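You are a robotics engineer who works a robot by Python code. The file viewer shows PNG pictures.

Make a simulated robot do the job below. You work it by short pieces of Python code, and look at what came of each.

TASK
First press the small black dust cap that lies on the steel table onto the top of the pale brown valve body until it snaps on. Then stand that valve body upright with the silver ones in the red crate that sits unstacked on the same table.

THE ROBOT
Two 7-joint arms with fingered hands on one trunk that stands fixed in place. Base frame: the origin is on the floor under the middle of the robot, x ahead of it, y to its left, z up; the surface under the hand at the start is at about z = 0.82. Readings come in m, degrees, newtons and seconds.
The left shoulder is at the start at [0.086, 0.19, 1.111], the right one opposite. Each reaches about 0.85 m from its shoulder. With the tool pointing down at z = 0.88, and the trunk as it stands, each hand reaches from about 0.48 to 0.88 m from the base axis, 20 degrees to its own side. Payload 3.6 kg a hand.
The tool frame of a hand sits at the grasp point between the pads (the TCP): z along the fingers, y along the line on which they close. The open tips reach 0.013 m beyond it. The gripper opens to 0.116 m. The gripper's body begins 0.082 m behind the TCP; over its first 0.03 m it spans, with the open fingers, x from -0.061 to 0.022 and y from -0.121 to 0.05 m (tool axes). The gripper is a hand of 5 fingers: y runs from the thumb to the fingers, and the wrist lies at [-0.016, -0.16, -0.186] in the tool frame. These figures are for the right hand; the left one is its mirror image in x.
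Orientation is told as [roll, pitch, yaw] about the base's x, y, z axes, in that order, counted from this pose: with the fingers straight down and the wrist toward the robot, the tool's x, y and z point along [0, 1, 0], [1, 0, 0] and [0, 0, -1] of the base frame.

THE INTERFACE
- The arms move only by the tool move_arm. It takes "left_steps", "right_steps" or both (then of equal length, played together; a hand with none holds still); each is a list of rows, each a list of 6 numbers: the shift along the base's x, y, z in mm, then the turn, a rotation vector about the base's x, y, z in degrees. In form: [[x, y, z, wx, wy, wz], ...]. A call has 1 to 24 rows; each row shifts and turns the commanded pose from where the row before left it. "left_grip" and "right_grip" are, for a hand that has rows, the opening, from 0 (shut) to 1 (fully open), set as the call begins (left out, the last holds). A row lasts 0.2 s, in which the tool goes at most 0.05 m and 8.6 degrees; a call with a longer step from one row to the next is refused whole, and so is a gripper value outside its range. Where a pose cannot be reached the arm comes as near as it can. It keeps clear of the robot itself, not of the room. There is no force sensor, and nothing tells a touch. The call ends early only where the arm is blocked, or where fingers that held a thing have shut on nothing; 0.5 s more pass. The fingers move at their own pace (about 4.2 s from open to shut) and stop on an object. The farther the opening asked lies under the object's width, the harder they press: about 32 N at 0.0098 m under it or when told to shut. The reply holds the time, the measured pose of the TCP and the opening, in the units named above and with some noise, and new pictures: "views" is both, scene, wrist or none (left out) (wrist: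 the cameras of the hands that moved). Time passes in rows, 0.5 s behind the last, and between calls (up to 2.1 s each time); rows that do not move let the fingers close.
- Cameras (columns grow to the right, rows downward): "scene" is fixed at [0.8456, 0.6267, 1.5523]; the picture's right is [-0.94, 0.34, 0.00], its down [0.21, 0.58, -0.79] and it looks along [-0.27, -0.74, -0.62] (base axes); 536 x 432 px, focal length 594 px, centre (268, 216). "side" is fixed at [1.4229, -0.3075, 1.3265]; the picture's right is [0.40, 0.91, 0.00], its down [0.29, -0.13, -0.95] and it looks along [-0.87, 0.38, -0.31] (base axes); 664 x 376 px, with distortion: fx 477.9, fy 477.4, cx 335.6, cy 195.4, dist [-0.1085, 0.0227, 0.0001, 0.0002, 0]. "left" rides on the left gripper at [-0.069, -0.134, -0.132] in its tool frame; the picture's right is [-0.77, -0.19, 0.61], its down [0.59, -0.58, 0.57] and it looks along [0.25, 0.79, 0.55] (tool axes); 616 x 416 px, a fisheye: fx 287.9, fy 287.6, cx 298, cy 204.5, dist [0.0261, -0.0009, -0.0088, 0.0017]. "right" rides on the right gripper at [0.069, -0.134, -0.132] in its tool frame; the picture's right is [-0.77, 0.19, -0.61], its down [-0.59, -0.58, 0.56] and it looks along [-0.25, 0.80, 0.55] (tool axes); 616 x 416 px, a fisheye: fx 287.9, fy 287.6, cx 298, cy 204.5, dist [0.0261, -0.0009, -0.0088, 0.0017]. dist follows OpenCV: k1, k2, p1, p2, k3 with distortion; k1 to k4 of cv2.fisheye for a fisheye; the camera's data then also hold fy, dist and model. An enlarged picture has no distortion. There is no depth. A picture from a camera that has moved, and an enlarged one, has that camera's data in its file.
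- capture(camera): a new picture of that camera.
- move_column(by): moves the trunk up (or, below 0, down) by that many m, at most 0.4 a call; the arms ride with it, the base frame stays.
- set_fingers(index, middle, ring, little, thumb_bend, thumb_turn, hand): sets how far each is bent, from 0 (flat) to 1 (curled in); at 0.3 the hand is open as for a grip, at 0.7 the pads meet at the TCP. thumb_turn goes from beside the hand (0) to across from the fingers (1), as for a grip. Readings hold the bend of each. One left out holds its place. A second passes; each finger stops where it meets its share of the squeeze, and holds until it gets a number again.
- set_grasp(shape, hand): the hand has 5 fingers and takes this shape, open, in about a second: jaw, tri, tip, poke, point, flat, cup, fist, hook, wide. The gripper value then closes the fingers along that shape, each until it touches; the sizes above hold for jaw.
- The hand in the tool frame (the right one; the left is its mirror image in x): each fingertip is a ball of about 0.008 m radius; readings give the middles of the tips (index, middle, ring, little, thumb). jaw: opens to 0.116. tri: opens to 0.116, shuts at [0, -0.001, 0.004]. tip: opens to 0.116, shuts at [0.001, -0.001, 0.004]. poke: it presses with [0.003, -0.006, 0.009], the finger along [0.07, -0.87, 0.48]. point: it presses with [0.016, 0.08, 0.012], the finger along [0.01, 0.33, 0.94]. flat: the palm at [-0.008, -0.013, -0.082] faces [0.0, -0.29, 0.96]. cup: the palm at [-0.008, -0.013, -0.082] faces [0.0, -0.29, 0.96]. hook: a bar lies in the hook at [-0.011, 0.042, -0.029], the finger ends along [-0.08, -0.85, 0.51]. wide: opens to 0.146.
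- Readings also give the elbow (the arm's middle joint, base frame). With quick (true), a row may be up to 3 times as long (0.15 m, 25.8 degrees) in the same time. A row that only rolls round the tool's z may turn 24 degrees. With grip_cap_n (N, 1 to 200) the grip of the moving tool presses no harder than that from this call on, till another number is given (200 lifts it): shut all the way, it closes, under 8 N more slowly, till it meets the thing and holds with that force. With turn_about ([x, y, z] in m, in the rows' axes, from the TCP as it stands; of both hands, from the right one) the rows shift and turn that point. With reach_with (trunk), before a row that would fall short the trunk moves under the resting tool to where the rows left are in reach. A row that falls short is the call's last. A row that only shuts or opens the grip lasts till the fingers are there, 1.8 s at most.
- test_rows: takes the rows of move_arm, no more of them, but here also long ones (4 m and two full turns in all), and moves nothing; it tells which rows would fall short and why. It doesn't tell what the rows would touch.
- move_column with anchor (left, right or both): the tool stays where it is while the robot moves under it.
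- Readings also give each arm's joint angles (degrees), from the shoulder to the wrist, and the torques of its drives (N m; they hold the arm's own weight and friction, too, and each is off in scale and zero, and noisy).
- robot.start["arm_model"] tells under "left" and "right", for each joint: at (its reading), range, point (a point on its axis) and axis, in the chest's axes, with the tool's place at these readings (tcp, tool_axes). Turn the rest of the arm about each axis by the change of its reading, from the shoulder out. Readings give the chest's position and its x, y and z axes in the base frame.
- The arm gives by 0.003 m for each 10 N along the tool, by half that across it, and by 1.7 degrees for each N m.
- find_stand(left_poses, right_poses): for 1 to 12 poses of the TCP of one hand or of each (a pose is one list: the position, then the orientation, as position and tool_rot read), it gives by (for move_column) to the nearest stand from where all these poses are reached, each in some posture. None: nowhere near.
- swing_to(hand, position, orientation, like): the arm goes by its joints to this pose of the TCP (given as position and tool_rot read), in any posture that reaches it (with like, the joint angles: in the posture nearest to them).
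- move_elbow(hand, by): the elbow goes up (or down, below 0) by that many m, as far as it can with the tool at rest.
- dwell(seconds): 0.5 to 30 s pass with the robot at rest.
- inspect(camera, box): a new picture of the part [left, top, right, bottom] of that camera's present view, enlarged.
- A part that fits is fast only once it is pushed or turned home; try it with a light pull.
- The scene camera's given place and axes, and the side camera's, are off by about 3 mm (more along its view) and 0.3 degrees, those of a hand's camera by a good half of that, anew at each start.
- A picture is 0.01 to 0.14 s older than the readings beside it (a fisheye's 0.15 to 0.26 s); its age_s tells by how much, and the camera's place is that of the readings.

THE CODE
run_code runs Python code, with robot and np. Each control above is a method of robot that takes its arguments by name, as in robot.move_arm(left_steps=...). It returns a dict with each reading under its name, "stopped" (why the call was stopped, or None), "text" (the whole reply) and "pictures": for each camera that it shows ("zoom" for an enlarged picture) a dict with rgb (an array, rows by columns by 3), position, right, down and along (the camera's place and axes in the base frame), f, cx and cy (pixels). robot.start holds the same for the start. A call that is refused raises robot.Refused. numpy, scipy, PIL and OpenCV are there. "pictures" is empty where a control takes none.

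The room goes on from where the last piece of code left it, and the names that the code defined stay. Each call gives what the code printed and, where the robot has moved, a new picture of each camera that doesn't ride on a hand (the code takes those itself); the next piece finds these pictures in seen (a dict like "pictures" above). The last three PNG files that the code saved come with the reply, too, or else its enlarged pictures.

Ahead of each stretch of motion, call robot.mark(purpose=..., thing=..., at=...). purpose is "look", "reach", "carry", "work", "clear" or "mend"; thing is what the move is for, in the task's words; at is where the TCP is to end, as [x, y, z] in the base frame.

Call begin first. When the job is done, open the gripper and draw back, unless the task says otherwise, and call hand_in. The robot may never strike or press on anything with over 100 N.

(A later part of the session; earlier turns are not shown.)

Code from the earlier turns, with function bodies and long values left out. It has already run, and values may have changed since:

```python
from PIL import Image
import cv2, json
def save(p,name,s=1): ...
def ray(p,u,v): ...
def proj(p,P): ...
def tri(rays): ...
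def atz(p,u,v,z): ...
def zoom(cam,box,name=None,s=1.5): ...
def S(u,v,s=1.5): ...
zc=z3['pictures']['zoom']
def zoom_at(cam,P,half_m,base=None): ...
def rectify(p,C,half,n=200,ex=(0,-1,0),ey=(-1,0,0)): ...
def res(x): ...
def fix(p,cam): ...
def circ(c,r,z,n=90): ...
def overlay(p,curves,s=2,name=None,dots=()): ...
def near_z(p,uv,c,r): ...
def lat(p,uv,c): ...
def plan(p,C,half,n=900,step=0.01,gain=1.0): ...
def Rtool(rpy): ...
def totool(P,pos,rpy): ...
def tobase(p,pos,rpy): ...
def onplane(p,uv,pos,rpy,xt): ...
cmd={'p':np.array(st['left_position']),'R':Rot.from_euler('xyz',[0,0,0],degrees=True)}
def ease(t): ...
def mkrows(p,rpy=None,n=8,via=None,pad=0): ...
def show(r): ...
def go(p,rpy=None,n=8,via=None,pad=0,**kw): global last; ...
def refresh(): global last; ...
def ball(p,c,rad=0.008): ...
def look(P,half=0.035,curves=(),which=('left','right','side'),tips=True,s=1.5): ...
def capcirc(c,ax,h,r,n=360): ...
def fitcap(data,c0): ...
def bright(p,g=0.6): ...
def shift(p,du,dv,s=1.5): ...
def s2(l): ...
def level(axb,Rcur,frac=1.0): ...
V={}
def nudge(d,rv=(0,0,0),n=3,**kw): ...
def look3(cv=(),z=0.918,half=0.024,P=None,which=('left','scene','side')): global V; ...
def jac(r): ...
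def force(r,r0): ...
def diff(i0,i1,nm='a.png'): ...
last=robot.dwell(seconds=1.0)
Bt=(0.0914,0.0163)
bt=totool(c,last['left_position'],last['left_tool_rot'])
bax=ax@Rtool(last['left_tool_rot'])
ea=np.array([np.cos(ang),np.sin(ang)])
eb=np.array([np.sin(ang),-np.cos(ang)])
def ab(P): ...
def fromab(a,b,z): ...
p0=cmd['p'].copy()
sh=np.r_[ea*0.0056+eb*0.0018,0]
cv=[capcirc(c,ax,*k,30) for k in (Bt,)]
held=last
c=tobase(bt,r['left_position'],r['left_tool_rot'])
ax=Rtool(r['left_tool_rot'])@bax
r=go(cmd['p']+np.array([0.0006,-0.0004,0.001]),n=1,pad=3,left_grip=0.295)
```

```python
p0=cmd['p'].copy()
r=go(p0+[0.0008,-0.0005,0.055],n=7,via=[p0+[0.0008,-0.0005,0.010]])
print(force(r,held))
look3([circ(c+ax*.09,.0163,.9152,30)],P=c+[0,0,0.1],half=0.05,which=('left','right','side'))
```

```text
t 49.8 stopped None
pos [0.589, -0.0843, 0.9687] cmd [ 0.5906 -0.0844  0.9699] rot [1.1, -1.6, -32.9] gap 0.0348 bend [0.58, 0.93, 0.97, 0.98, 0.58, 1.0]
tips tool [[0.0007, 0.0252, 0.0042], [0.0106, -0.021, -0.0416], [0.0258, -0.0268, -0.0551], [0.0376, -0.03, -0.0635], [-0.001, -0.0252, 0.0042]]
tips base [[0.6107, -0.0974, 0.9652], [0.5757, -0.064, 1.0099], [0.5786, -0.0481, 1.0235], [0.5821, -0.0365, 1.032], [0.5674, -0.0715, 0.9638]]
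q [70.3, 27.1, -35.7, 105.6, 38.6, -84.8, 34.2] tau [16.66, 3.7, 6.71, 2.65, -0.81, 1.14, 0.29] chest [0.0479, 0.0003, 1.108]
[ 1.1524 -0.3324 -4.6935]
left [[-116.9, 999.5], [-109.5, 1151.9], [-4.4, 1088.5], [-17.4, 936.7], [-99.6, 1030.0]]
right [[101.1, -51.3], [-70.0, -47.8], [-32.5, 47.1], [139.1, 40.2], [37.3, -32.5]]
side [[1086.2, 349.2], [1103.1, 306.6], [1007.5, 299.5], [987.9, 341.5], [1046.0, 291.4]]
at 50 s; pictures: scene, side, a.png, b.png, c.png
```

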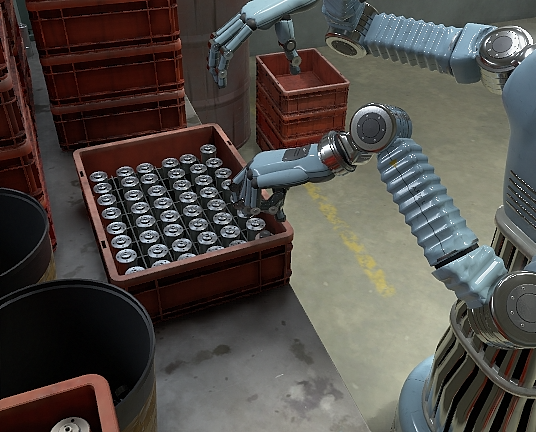

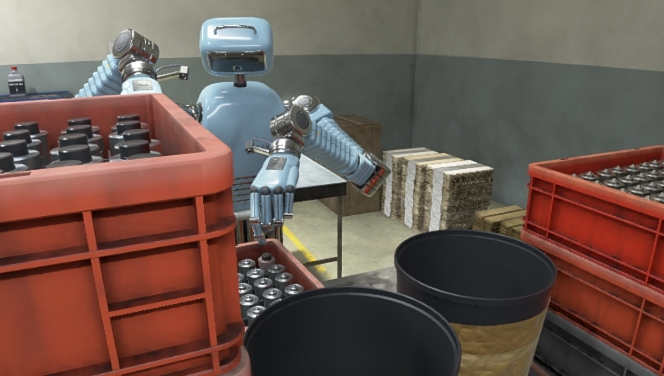

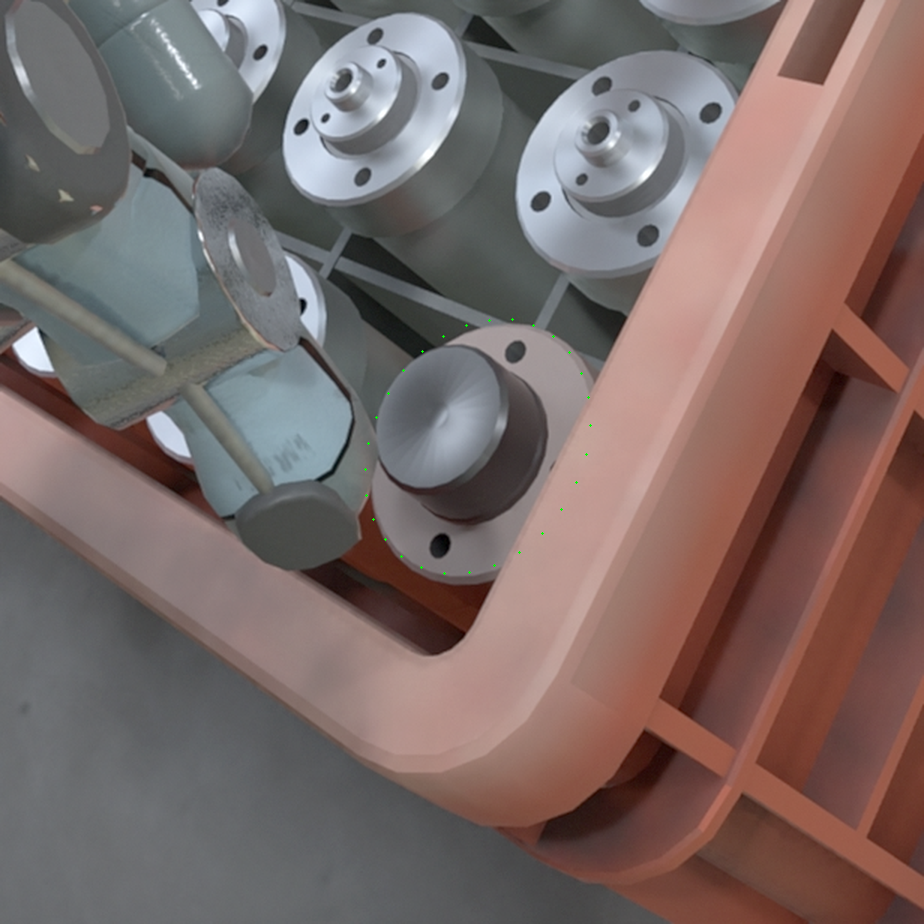

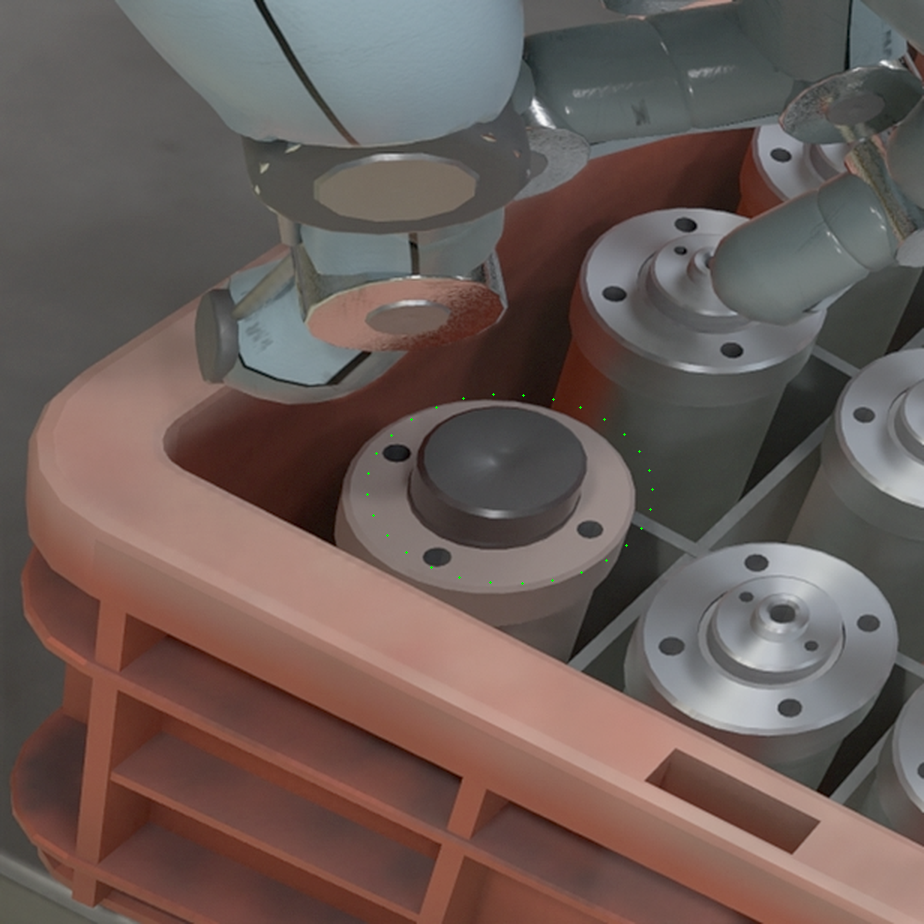

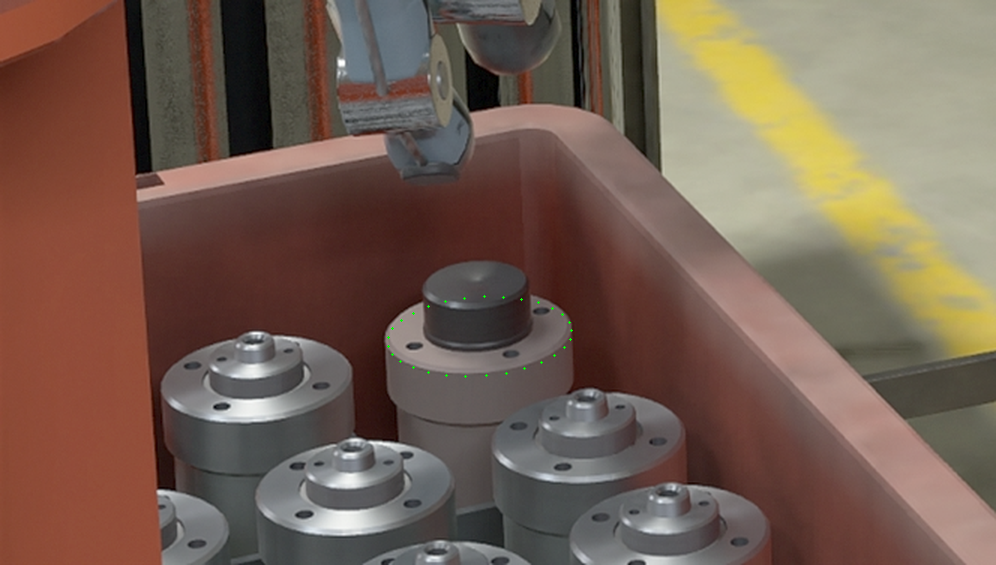

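```python
robot.mark(purpose='clear',thing='pale brown valve body',at=[0.555,0.07,1.07])
p0=cmd['p'].copy()
r=go([0.555,0.07,1.07],[0,-5,-22],n=13,via=[p0+[-0.005,0.01,0.07]],left_grip=1.0)
refresh()
Pc=[0.588,-0.083,0.918]
fs=fix(zoom_at('side',Pc,.024),'side'); overlay(bright(fs,.7),[],1.5,'a.png')
for a,b,d in [((436,557),None,None),((589,529),(414,346),(515,351)),((397,453),(542,311),(440,545))][1:]:
    print('bolt hole',tri([ray(V['right'],*S(*a)),ray(V['side'],*S(*b)),ray(V['left'],*S(*d))]))
print('cap top',tri([ray(V['right'],*S(502,460)),ray(V['side'],*S(476,281)),ray(V['left'],*S(443,416))]))
z4=robot.inspect(camera='scene',box=[60,110,310,330])['pictures']['zoom']
a=cv2.cvtColor(zc['rgb'],cv2.COLOR_RGB2GRAY); b=cv2.cvtColor(z4['rgb'],cv2.COLOR_RGB2GRAY)
Image.fromarray(np.dstack([a,b,b])).resize((1072,864),Image.LANCZOS).save('b.png')
overlay(bright(fix(zoom_at('right',Pc,.08),'right'),.8),[],1.5,'c.png')
```

```text
t 53.4 stopped None
pos [0.5553, 0.0694, 1.0698] cmd [0.555 0.07  1.07 ] rot [0.1, -4.6, -22.3] gap 0.1147 bend [0.3, 0.92, 0.95, 0.96, 0.17, 0.98]
tips tool [[0.0, 0.0655, 0.0049], [0.0097, -0.0221, -0.0409], [0.0261, -0.0275, -0.0518], [0.0365, -0.0295, -0.0599], [-0.0006, -0.064, 0.0041]]
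tips base [[0.6161, 0.0445, 1.0702], [0.5355, 0.0879, 1.1088], [0.536, 0.1054, 1.1193], [0.5375, 0.1161, 1.1272], [0.4964, 0.0929, 1.0606]]
q [67.5, 45.4, -16.0, 122.8, 52.3, -99.1, 38.7] tau [15.0, 4.99, 5.37, 0.39, -0.96, 1.19, 0.31] chest [0.048, 0.0003, 1.1079]
bolt hole (array([ 0.592 , -0.0967,  0.9159]), [0.6, 0.3, 0.5])
bolt hole (array([ 0.5873, -0.0719,  0.9158]), [0.5, 0.2, 0.5])
cap top (array([ 0.5891, -0.0843,  0.9249]), [0.5, 0.2, 0.5])
at 53 s; pictures: scene, side, a.png, b.png, c.png
```

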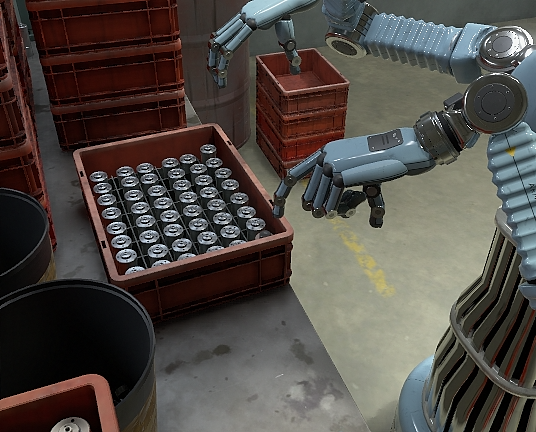

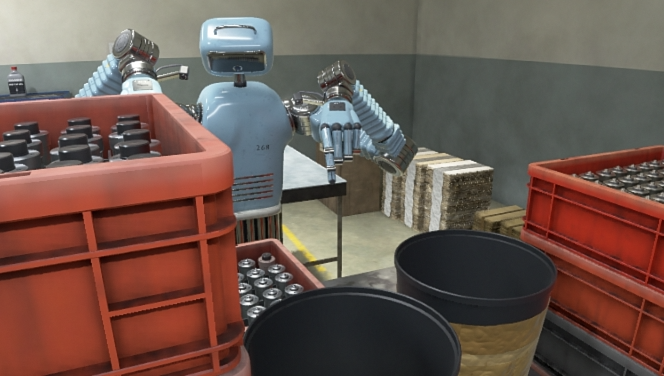

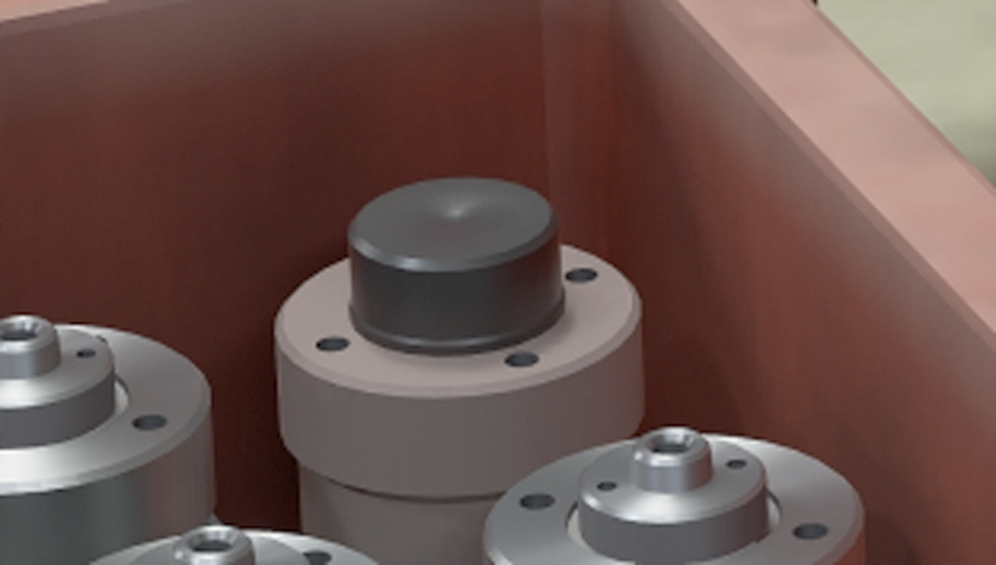

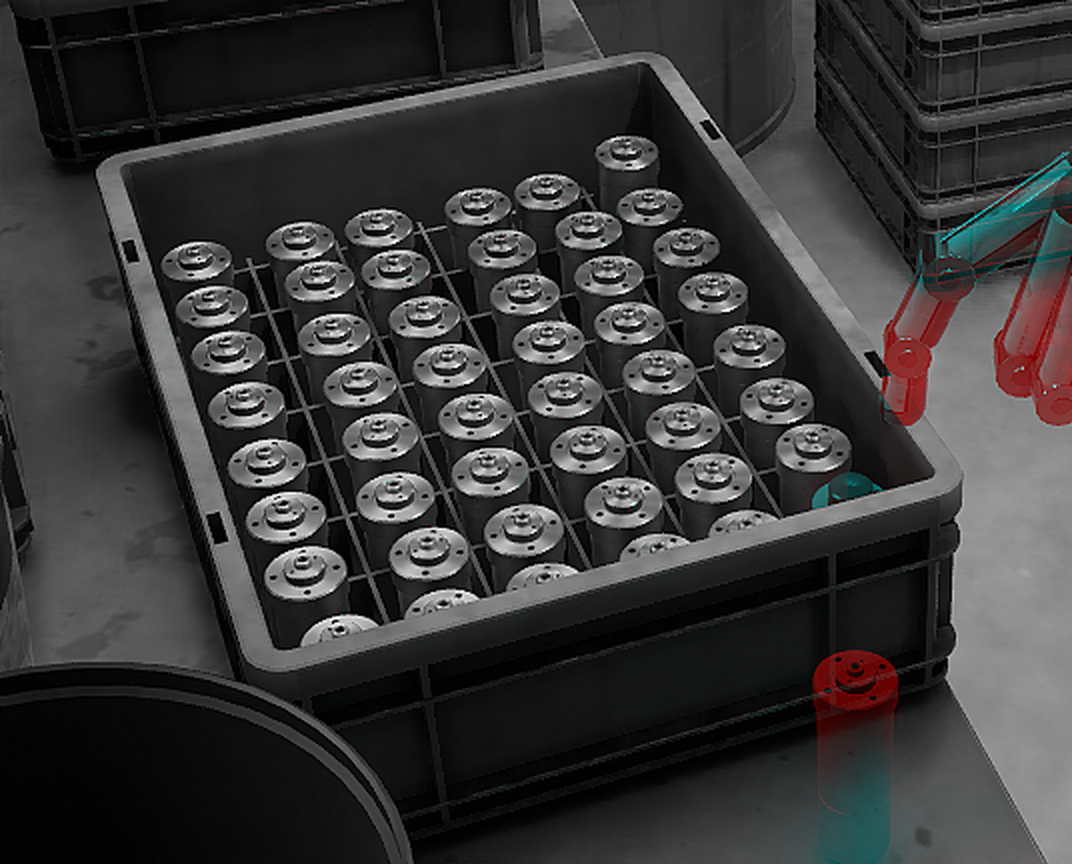

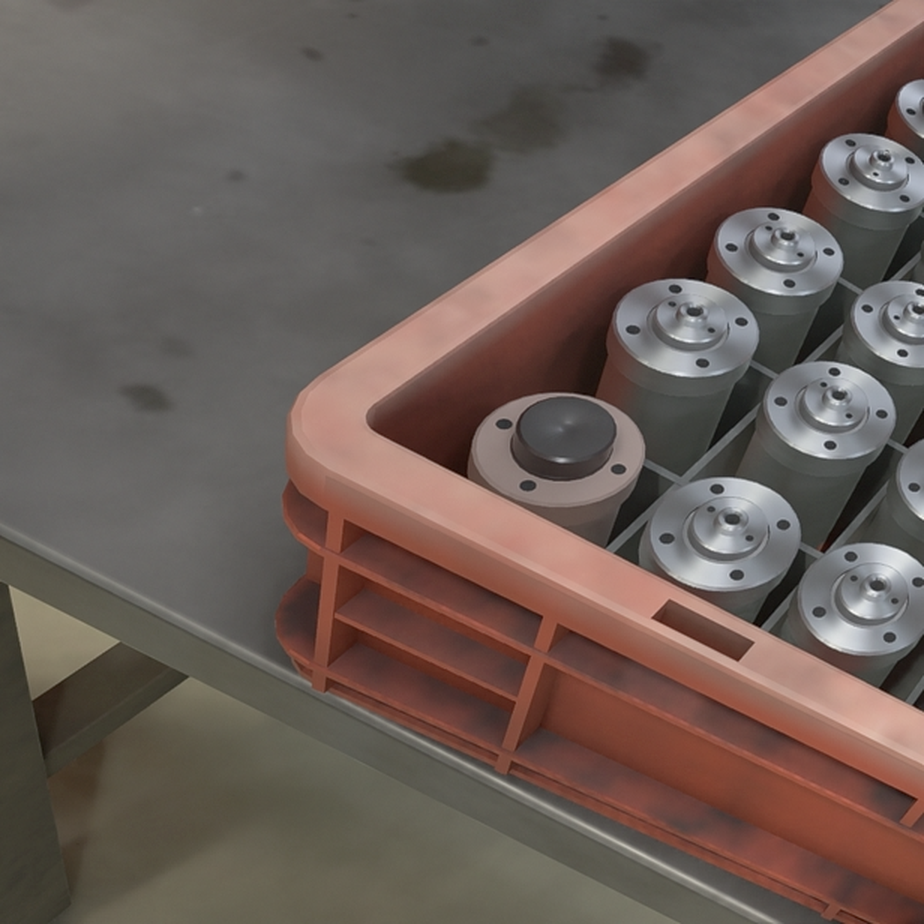

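Request:
hand_in()

```text
Handed in.
```

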